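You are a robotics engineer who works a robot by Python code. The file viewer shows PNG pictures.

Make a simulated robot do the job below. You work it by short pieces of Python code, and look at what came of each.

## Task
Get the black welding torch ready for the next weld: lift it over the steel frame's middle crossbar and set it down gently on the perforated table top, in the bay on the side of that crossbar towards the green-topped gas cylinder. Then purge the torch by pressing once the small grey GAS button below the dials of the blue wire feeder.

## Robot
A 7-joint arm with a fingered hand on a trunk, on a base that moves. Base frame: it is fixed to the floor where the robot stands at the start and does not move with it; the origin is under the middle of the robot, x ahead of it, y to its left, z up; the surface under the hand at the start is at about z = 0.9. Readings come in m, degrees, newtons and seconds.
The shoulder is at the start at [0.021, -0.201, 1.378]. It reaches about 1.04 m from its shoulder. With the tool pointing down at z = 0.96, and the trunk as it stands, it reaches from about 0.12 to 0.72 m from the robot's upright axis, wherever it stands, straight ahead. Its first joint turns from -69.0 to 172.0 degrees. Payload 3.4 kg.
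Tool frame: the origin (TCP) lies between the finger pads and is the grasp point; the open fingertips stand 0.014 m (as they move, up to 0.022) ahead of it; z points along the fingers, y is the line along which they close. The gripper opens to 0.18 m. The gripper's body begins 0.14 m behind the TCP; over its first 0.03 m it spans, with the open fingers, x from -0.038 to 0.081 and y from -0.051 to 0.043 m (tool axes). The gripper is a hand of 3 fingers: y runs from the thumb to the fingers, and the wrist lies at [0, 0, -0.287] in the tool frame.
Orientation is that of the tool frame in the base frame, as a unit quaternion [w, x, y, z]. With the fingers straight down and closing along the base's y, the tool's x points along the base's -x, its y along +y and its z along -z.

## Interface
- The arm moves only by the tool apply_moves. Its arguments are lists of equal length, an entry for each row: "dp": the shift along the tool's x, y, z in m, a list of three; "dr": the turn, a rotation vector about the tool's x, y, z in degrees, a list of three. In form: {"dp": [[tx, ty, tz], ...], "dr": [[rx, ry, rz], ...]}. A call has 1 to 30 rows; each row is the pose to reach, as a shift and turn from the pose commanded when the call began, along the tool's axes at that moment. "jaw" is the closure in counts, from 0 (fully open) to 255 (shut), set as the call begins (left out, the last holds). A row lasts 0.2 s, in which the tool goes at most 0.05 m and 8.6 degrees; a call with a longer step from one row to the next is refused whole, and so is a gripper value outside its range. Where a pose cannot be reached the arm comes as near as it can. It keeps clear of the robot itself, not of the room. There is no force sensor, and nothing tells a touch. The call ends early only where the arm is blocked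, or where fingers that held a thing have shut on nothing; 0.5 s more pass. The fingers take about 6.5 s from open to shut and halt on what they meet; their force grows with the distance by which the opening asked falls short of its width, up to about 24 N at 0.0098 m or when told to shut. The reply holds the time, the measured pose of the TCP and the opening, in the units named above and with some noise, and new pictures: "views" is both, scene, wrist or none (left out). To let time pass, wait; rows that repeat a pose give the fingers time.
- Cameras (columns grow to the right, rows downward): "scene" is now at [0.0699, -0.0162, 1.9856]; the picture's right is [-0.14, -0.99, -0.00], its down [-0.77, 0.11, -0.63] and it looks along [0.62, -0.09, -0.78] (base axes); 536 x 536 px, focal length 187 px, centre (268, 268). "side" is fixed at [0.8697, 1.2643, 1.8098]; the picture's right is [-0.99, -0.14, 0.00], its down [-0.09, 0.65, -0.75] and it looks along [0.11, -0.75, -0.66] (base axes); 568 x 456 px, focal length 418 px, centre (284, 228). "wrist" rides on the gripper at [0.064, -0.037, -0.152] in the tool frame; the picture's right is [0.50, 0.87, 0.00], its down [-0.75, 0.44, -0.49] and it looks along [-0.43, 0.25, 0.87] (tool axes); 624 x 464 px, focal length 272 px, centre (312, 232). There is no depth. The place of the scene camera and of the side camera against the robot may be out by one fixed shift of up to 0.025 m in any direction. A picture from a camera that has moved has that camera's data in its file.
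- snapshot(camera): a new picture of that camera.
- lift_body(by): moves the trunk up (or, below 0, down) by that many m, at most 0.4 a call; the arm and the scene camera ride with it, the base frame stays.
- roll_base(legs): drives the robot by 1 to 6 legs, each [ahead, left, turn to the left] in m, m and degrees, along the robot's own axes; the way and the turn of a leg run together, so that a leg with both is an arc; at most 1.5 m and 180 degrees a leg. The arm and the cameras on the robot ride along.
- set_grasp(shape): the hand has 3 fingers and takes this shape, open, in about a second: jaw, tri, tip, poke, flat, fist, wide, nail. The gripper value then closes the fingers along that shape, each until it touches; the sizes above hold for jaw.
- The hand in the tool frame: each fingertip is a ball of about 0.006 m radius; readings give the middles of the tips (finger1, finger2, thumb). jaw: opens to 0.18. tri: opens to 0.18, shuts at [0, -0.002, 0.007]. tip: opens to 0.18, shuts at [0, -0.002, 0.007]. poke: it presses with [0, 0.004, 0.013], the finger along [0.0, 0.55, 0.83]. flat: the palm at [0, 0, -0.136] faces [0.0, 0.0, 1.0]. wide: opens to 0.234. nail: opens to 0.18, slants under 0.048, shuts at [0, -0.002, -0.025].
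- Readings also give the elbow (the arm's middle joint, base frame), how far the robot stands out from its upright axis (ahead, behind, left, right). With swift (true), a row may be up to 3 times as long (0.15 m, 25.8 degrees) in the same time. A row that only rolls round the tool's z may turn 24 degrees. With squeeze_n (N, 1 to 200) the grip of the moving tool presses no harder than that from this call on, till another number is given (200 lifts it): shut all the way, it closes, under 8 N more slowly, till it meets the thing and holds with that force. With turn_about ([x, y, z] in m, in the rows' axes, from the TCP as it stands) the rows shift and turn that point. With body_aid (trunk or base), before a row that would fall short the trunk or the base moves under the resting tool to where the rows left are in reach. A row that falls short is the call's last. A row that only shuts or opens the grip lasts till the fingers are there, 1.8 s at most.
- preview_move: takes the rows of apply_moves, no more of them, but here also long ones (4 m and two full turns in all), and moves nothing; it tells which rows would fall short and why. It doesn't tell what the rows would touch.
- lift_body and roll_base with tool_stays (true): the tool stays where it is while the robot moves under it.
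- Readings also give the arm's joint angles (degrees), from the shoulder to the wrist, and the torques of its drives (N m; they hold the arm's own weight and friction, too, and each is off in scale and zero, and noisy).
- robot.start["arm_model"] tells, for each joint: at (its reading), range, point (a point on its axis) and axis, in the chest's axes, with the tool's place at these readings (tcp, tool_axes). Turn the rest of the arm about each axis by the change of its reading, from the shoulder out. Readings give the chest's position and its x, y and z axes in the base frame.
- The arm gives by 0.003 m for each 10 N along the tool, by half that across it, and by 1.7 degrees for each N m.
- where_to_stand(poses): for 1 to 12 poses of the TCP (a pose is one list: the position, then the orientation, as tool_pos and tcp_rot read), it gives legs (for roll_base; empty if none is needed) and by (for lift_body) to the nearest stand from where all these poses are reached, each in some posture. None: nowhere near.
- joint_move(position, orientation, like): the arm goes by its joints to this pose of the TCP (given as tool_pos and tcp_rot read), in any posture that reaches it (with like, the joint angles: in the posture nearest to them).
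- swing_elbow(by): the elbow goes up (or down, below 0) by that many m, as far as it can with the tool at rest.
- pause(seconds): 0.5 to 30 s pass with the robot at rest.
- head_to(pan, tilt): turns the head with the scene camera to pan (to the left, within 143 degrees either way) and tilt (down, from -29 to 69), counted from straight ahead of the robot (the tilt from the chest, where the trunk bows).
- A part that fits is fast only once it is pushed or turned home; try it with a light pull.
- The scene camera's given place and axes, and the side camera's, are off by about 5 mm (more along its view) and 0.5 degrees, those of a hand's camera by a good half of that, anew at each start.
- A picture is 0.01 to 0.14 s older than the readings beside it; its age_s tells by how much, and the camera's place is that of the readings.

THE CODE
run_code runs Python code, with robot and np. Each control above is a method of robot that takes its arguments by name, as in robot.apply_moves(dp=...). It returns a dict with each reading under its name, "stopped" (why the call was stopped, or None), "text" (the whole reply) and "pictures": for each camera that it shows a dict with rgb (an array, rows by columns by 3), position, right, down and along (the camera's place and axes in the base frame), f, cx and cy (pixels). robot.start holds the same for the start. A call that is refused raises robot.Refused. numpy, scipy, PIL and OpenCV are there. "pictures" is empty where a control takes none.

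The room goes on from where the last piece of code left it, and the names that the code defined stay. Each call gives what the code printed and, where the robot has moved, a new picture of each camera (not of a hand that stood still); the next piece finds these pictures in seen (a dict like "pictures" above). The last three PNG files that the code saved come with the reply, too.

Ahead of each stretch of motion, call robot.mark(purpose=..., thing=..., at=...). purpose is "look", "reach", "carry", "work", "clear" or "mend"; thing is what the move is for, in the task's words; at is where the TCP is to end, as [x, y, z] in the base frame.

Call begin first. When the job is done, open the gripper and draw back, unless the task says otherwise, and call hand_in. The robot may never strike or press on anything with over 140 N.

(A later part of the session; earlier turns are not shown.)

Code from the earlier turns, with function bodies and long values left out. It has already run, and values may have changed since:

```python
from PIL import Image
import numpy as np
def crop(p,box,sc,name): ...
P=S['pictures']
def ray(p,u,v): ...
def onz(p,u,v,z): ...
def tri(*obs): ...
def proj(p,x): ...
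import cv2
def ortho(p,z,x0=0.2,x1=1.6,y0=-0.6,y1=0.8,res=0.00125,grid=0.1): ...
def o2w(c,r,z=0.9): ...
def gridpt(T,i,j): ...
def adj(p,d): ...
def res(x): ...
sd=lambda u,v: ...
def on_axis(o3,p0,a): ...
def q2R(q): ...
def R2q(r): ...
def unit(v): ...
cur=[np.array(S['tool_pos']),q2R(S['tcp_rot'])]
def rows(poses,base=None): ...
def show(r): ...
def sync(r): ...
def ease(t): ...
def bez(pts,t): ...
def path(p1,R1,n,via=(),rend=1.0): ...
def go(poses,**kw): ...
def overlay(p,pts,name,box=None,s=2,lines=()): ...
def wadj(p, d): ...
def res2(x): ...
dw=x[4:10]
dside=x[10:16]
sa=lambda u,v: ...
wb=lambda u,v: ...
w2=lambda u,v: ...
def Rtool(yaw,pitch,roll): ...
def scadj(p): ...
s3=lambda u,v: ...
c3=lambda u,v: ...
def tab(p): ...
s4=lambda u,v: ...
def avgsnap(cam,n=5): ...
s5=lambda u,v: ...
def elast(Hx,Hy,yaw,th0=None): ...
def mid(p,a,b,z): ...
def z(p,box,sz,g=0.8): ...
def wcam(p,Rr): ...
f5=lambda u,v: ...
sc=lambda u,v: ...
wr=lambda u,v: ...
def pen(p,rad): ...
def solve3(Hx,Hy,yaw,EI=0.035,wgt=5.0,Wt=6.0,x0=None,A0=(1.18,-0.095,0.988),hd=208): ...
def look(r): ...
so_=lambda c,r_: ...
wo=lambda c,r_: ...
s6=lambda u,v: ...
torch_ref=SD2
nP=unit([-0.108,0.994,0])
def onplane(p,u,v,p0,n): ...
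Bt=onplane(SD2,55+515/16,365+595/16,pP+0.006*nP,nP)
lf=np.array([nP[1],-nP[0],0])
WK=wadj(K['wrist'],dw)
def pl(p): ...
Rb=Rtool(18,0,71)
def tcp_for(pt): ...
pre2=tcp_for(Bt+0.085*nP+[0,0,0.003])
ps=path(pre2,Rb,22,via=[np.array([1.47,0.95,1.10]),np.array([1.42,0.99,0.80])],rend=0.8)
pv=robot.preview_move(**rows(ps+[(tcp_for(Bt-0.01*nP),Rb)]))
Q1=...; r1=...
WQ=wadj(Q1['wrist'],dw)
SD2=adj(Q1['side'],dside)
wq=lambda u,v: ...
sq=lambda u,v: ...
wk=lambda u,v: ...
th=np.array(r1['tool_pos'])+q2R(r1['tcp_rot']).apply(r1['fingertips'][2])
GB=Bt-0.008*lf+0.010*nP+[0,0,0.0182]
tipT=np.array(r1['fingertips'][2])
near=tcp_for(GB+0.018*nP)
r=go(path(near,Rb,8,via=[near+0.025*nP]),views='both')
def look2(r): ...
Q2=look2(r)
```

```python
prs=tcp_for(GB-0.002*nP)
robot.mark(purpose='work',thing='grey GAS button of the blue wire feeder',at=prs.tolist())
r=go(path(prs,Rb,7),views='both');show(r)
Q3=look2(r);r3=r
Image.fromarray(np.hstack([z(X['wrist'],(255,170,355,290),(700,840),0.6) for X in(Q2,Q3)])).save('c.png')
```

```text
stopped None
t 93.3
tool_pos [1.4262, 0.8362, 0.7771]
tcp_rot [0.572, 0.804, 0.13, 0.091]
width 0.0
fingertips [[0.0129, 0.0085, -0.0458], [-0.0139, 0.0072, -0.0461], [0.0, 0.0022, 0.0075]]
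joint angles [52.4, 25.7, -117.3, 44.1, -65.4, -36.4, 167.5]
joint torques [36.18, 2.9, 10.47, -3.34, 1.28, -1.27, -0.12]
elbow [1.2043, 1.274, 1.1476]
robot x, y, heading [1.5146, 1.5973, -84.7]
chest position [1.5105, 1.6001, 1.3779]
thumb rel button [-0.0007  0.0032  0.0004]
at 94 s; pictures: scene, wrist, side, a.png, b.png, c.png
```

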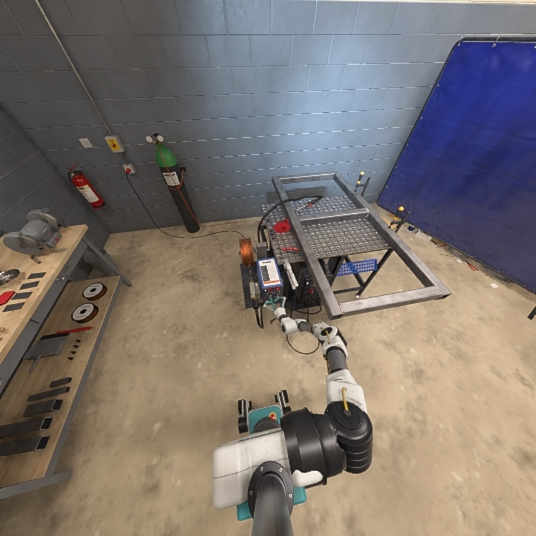

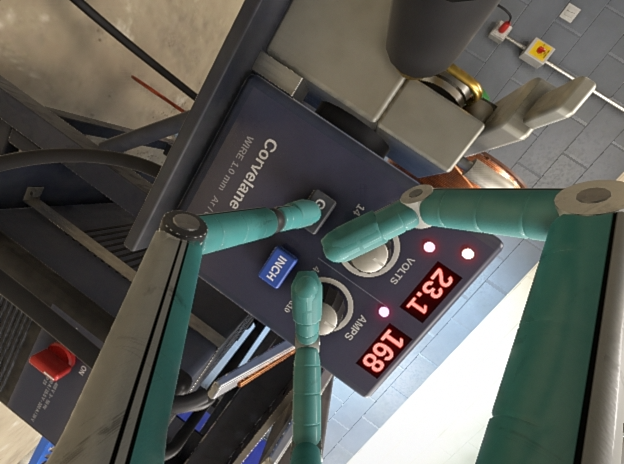

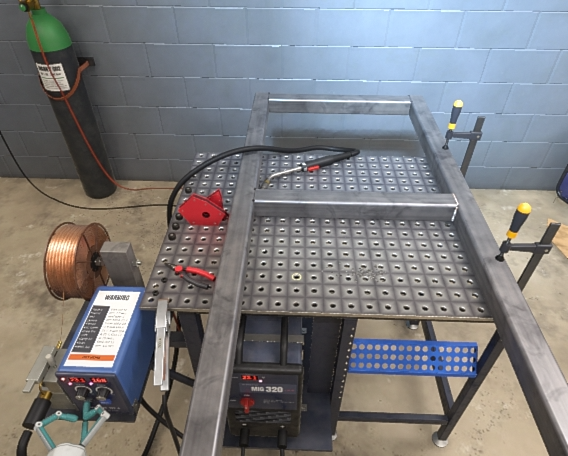

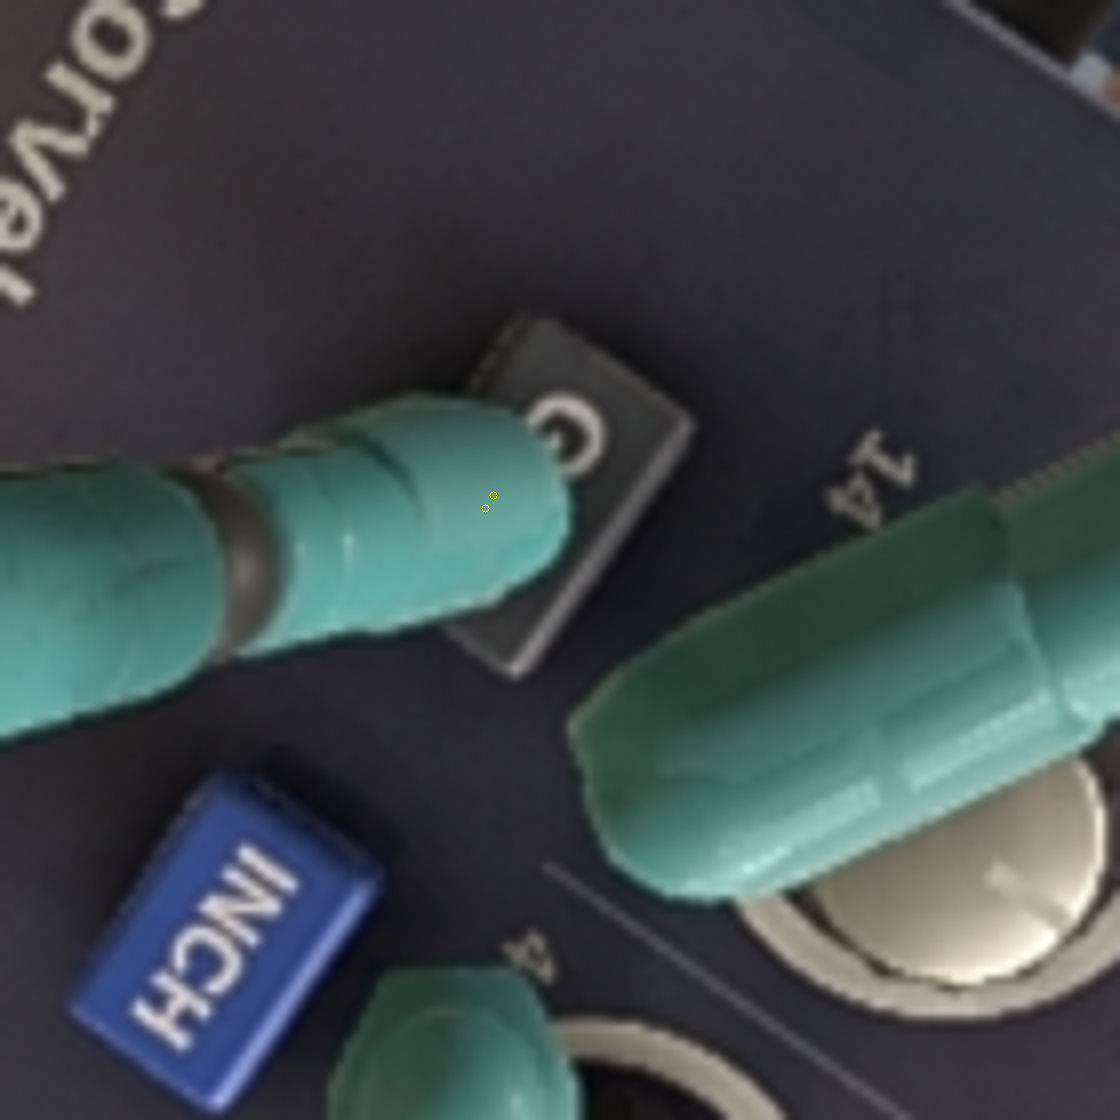

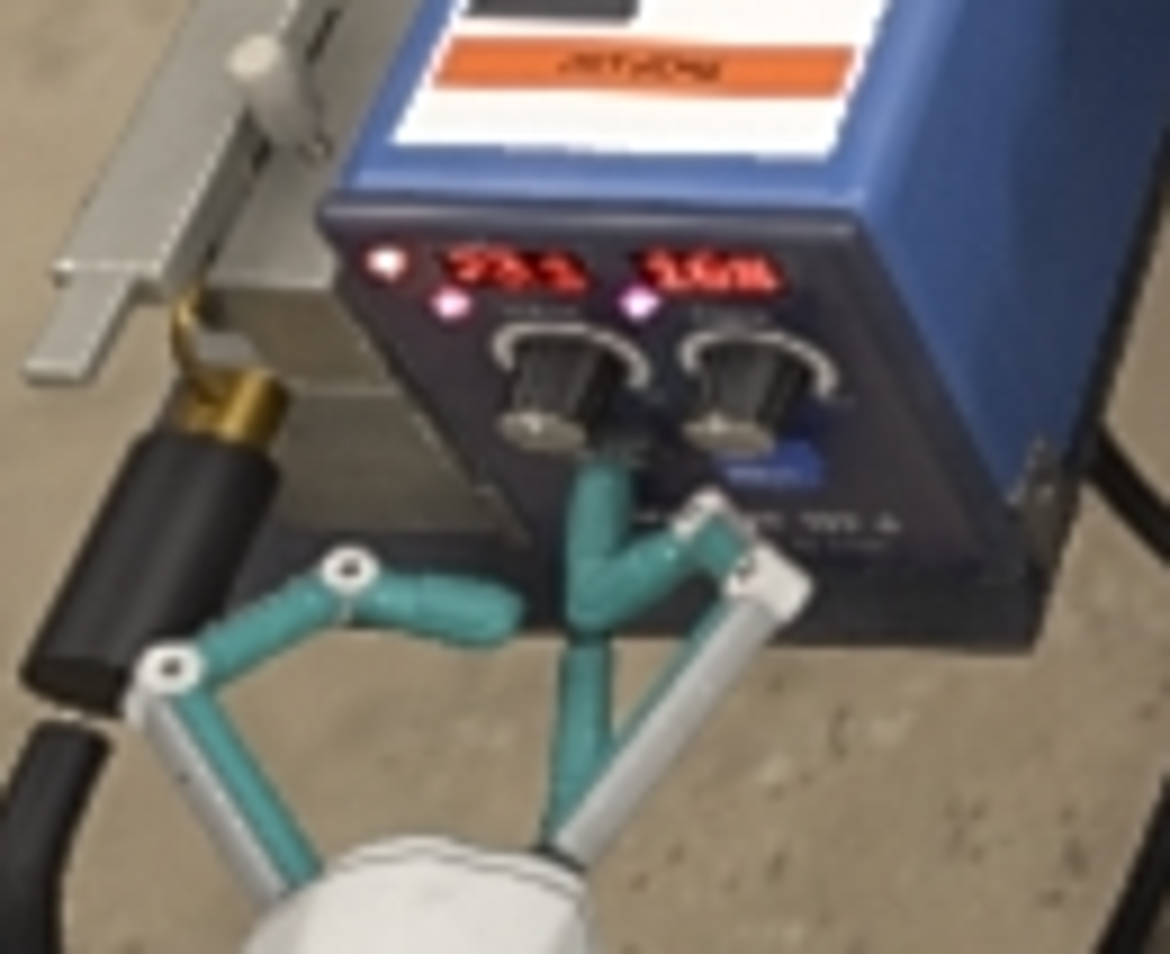

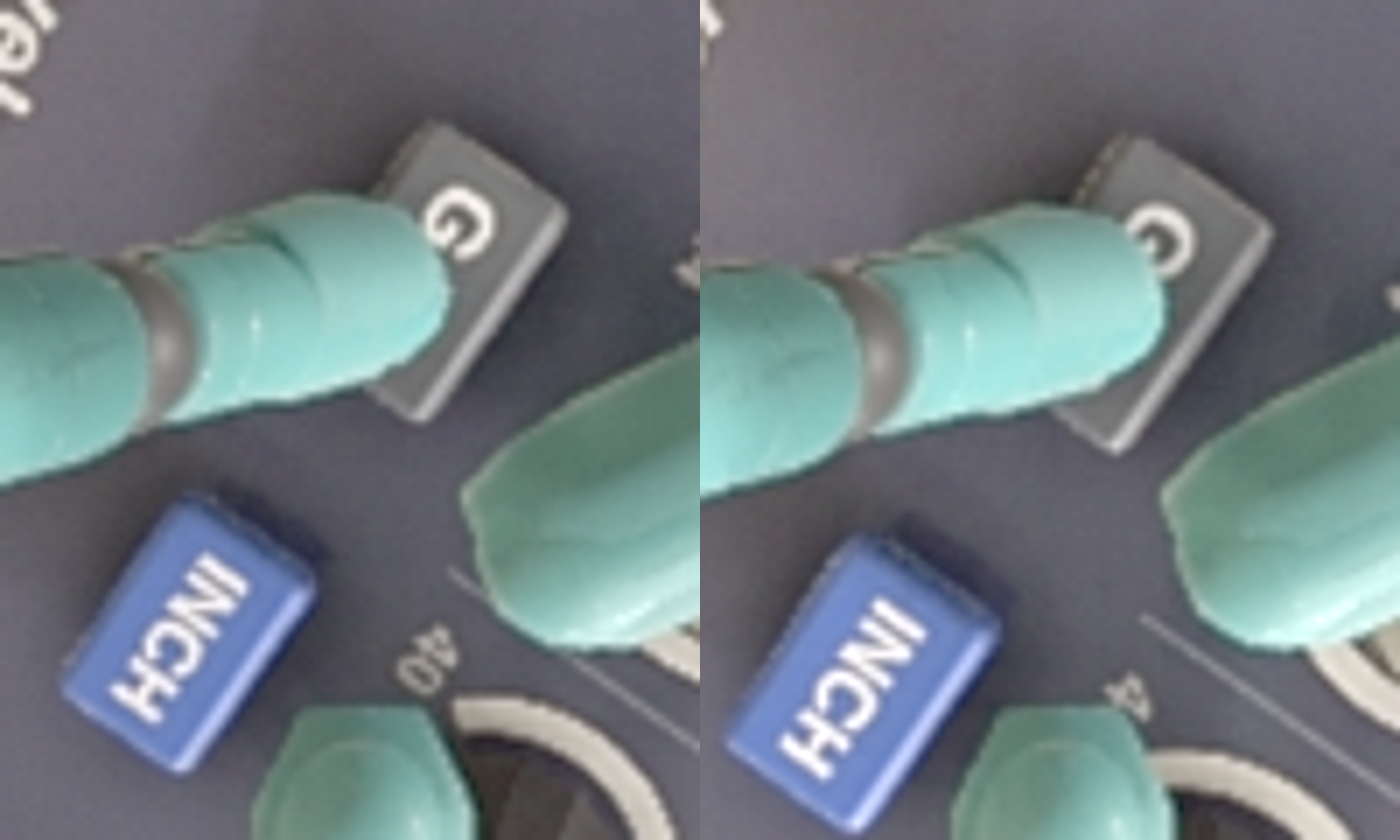

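```python
sp3=avgsnap('side',4);wp3=avgsnap('wrist',3)
def zz_(p,box,sz,lo=20,hi=150):
    im=np.array(Image.fromarray(p['rgb']).crop(box).resize(sz,Image.BICUBIC)).astype(float);im=np.clip(255*(im-lo)/(hi-lo),0,255).astype(np.uint8).copy()
    for k in range(0,sz[1],72): im[k,::6]=(255,255,0)
    return im
Image.fromarray(np.hstack([zz_(X,(77,391,99,411),(792,720)) for X in(Q2['side'],sp3)])).save('a.png')
W2_=wadj(Q2['wrist'],dw);W3_=wadj(Q3['wrist'],dw)
print('px per mm along n',(proj(SD2,GB-0.001*nP)-proj(SD2,GB)))
def rect(p,off,res=0.0001):
    a=np.arange(0.03,-0.07,-res);b=np.arange(0.022,-0.018,-res);A_,B_=np.meshgrid(a,b)
    Dd=GB+off*nP+A_[...,None]*lf+B_[...,None]*np.array([0,0,1.])-p['position'];Z=Dd@p['along']
    im=cv2.remap(np.ascontiguousarray(p['rgb']),(p['cx']+p['f']*(Dd@p['right'])/Z-0.5).astype(np.float32),(p['cy']+p['f']*(Dd@p['down'])/Z-0.5).astype(np.float32),cv2.INTER_CUBIC)
    return np.clip(im*1.7,0,255).astype(np.uint8)
Image.fromarray(np.vstack([rect(W2_,0),rect(wadj(wp3,dw),0)])).save('b.png')
```

```text
px per mm along n [ 0.1513 -0.3837]
at 94 s; pictures: a.png, b.png
```

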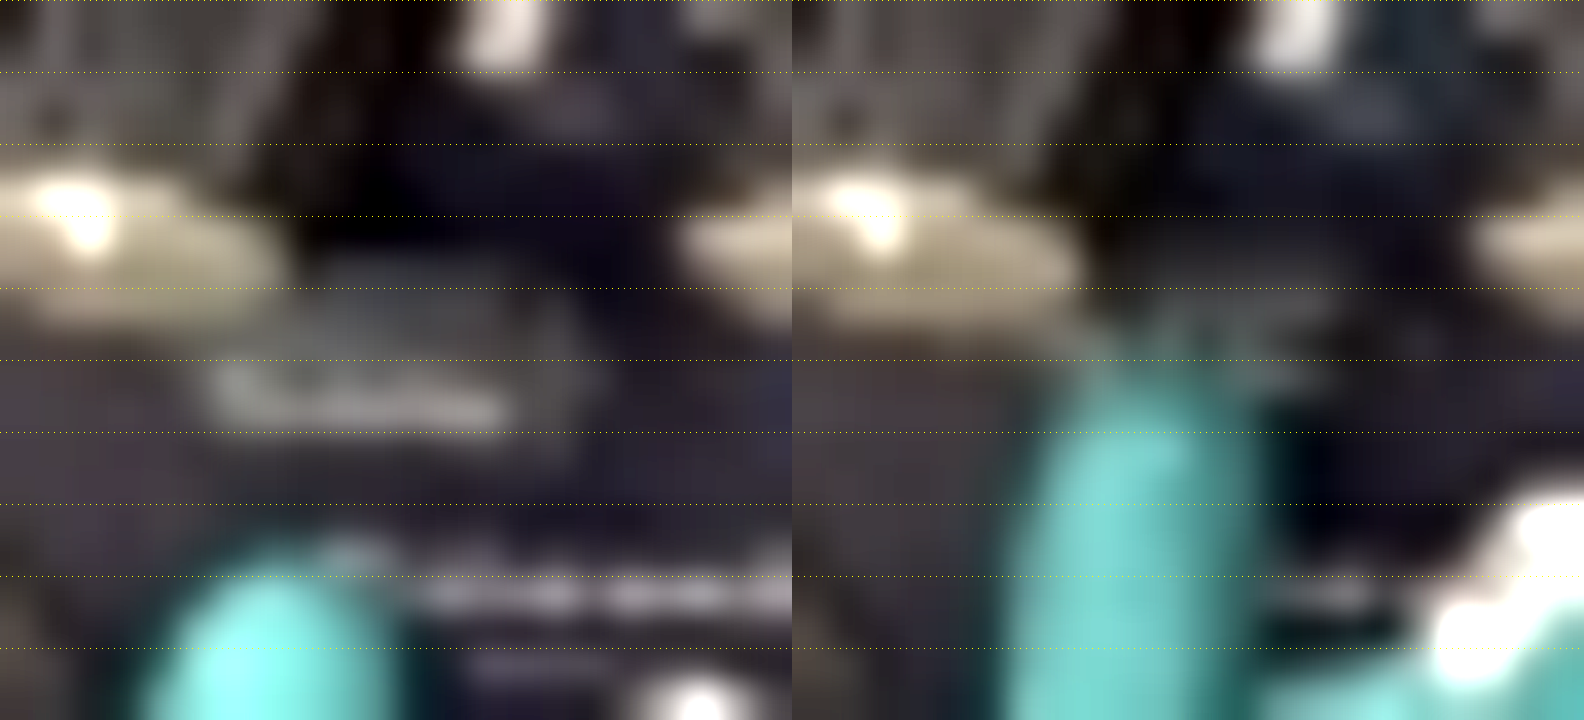

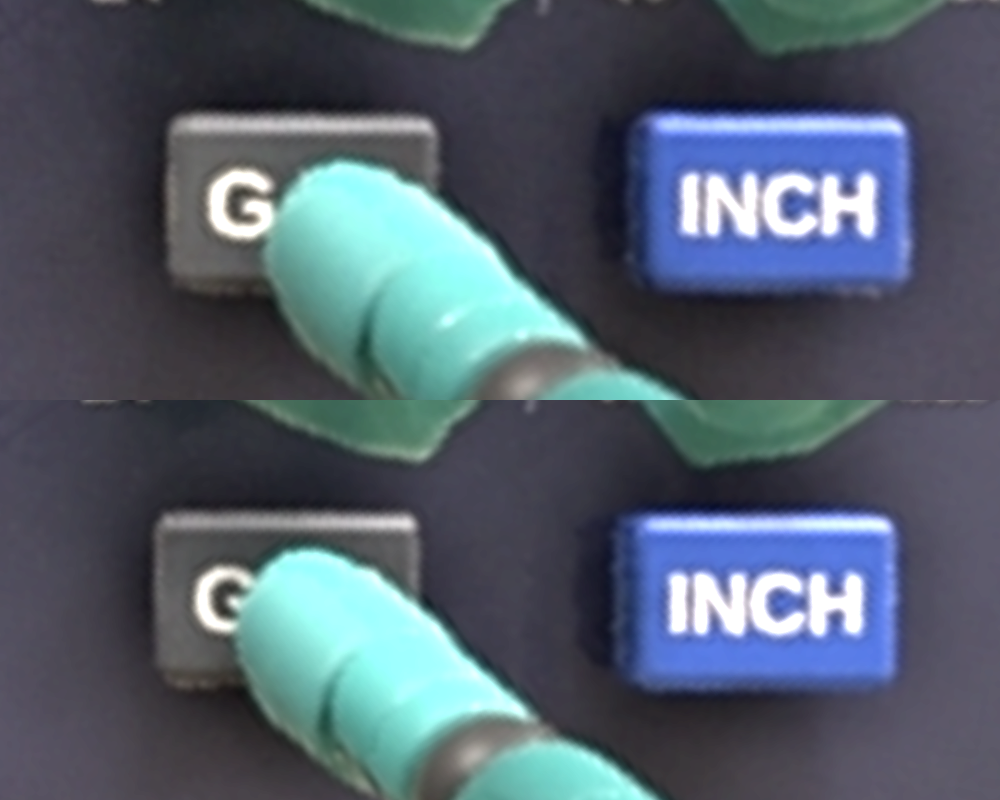

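```python
back=tcp_for(GB+0.21*nP-0.02*lf+[0,0,0.09])
ps=path(back,Rb,12,via=[cur[0]+0.09*nP])
pv=robot.preview_move(**rows(ps));print(pv['text'])
robot.mark(purpose='clear',thing='grey GAS button of the blue wire feeder',at=back.tolist())
r=go(ps,views='both');show(r)
Q4=r['pictures'];Q4['side']=robot.snapshot(camera='side')['pictures']['side']
Image.fromarray(np.vstack([np.array(Image.fromarray(X['rgb']).crop((245,130,385,200)).resize((1120,560),Image.BICUBIC)) for X in(torch_ref,Q4['side'])])).save('a.png')
Image.fromarray(np.hstack([z(X,(55,365,125,425),(700,600),0.8) for X in(P['side'],Q4['side'])])).save('b.png')
crop(Q4['scene'],(225,180,385,370),6,'c.png')
```

```text
every row is in reach
fingertips at the last pose, as now bent (base frame): [[1.384, 1.081, 0.892], [1.358, 1.073, 0.892], [1.387, 1.031, 0.869]]
stopped None
t 97.1
tool_pos [1.3834, 1.04, 0.8674]
tcp_rot [0.574, 0.804, 0.128, 0.091]
width 0.0
fingertips [[0.0129, 0.0085, -0.0458], [-0.0139, 0.0072, -0.0461], [0.0003, 0.0002, 0.007]]
joint angles [50.2, 53.4, -118.7, 98.6, -56.8, -58.4, 136.1]
joint torques [15.78, 5.86, 7.6, 6.29, -0.15, -0.38, -0.01]
elbow [1.0443, 1.3518, 1.2059]
robot x, y, heading [1.5146, 1.5972, -84.7]
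chest position [1.5084, 1.5988, 1.3786]
at 97 s; pictures: scene, wrist, side, a.png, b.png, c.png
```

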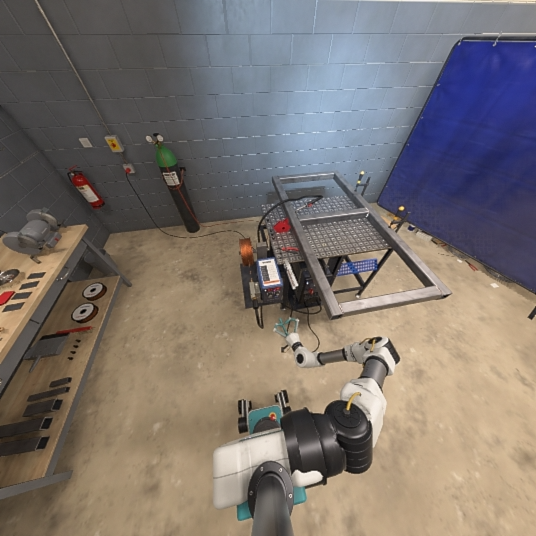

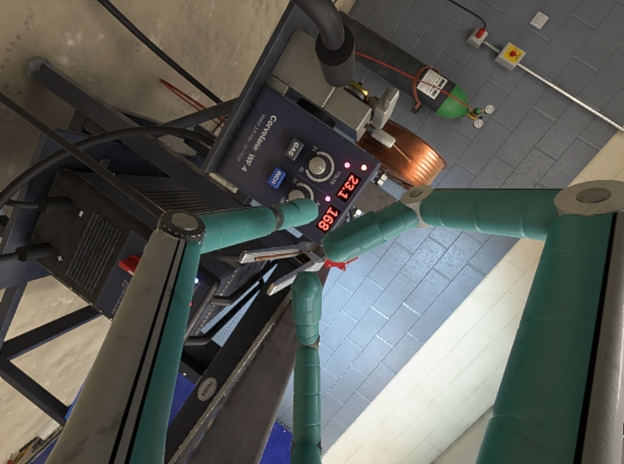

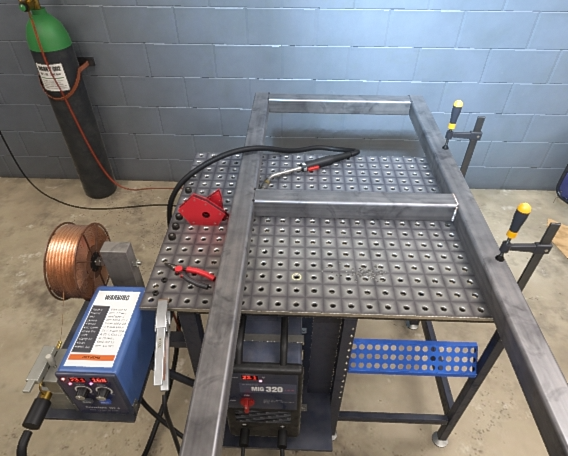

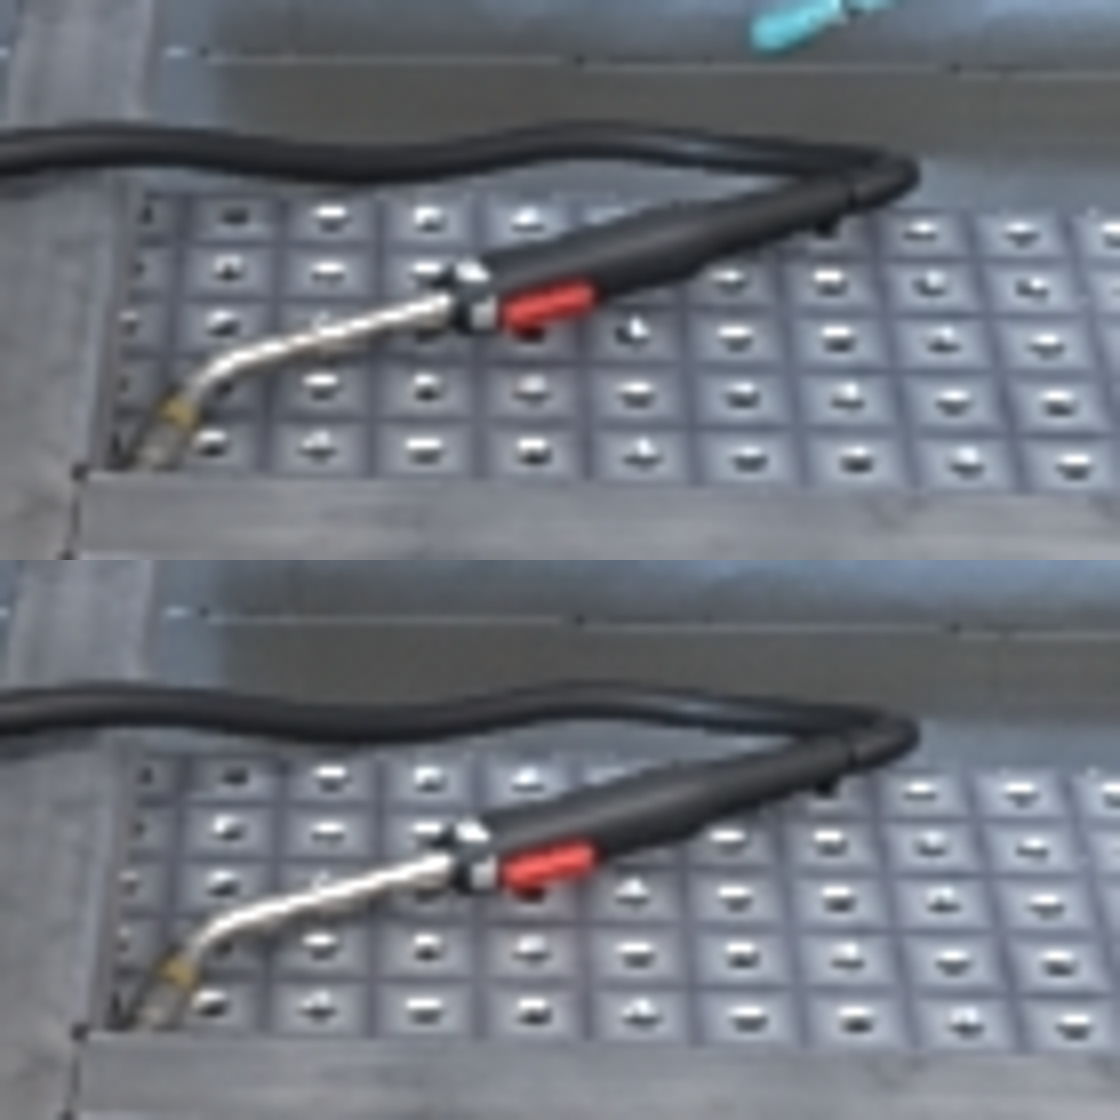

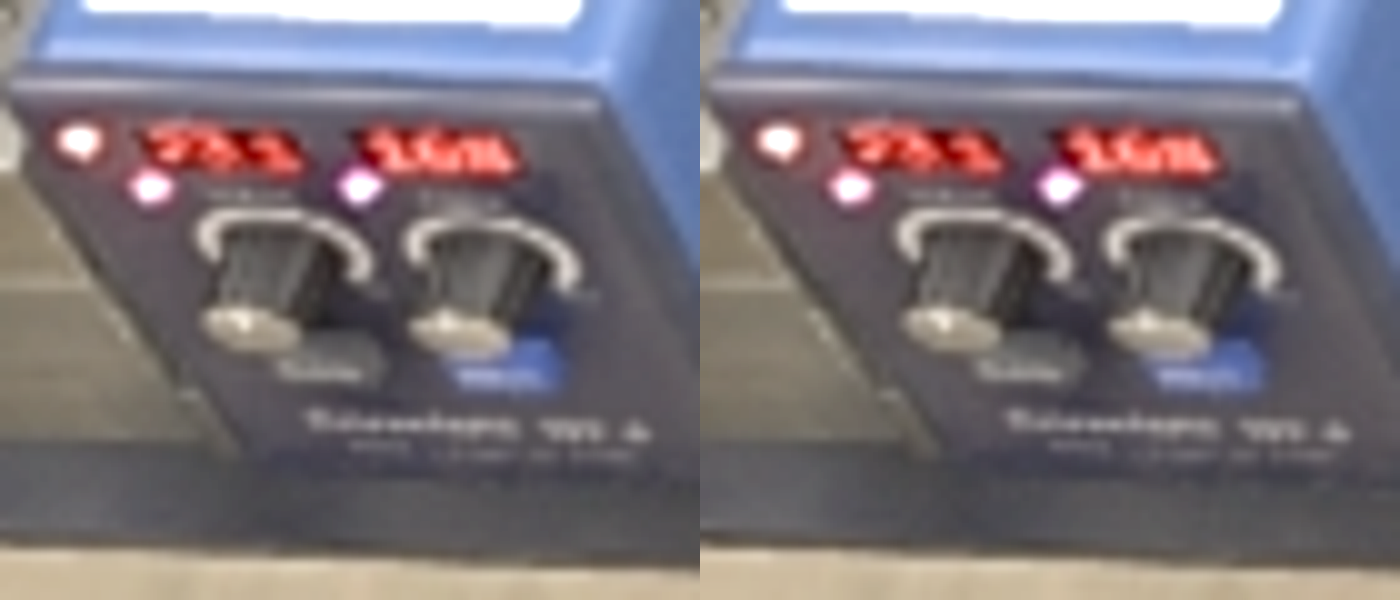

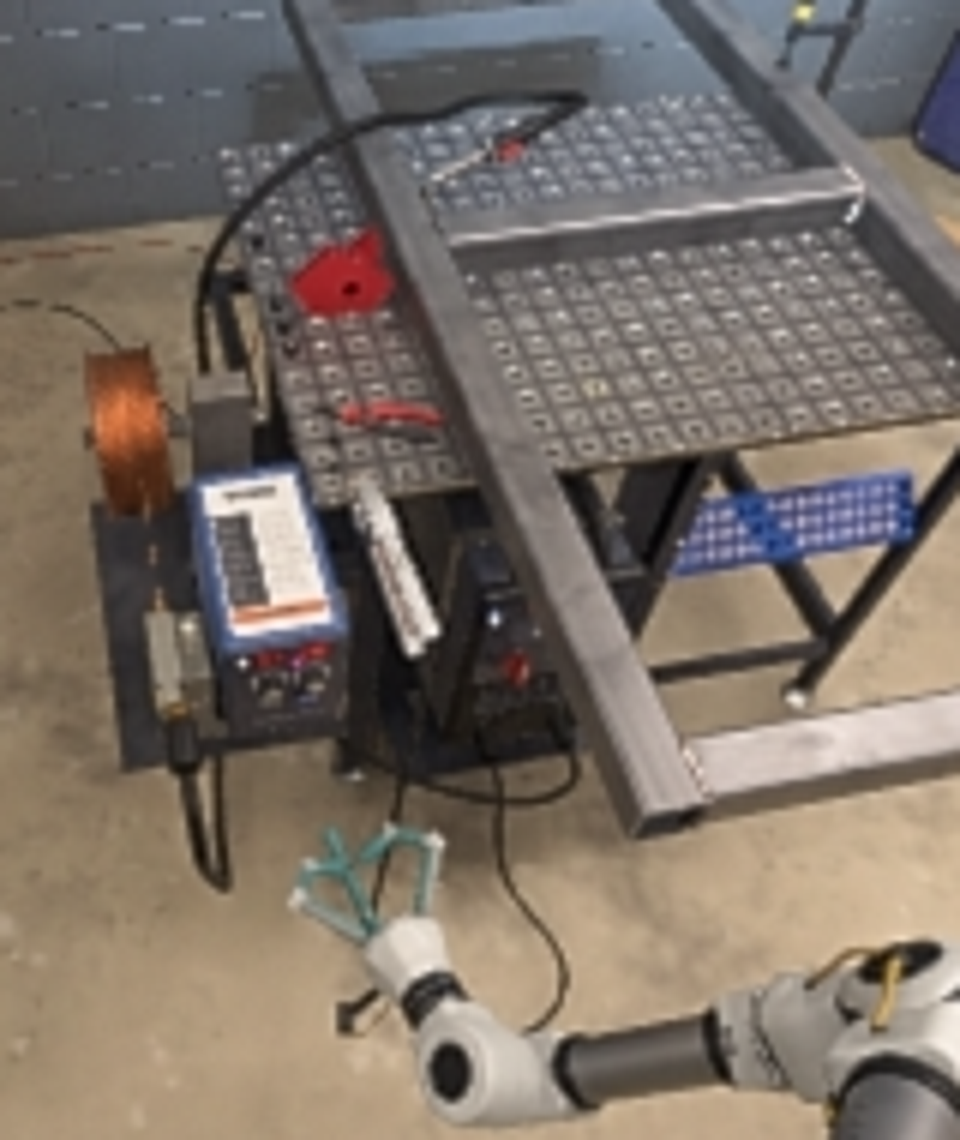

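```python
robot.mark(purpose='clear',thing='grey GAS button of the blue wire feeder',at=back.tolist())
r=robot.set_grasp(shape='jaw');show(r)
```

```text
stopped None
t 98.0
tool_pos [1.3836, 1.0398, 0.8674]
tcp_rot [0.574, 0.804, 0.128, 0.091]
width 0.1779
fingertips [[0.0824, 0.0483, 0.0074], [-0.0833, 0.0478, 0.0073], [-0.0001, -0.0954, 0.0074]]
joint angles [50.2, 53.4, -118.7, 98.5, -56.9, -58.4, 136.1]
joint torques [16.15, 6.44, 6.95, 6.9, -0.04, -0.38, 0.02]
elbow [1.0455, 1.3512, 1.2048]
robot x, y, heading [1.5146, 1.5972, -84.7]
chest position [1.5084, 1.5988, 1.3786]
at 98 s; pictures: scene, wrist, side
```

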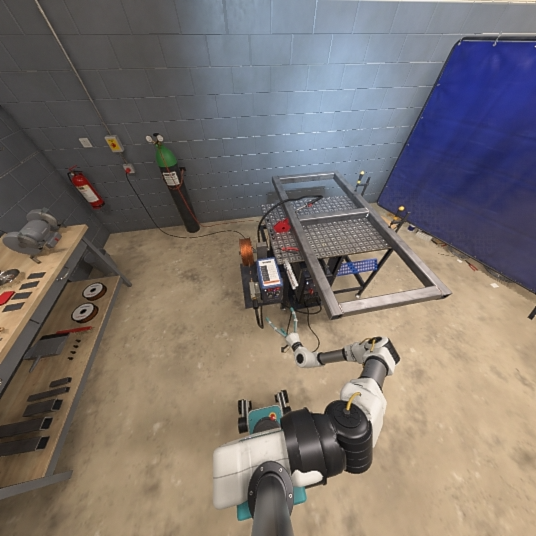

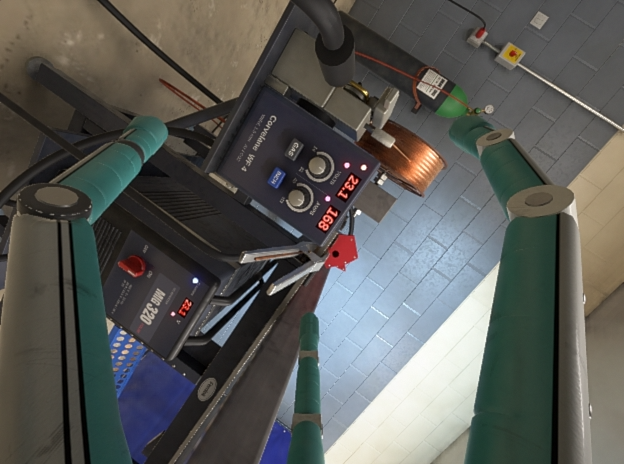

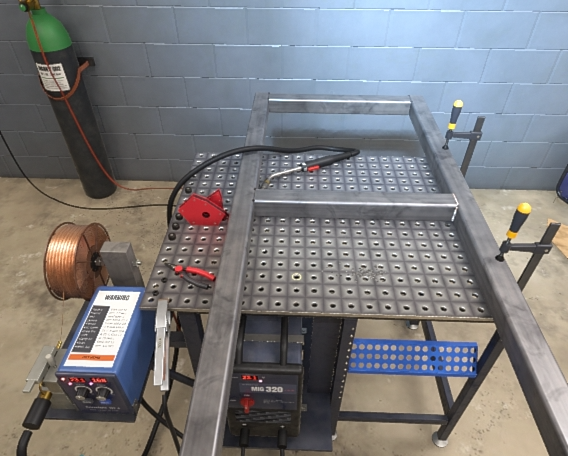

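Request:
hand_in()

```text
Handed in.
```

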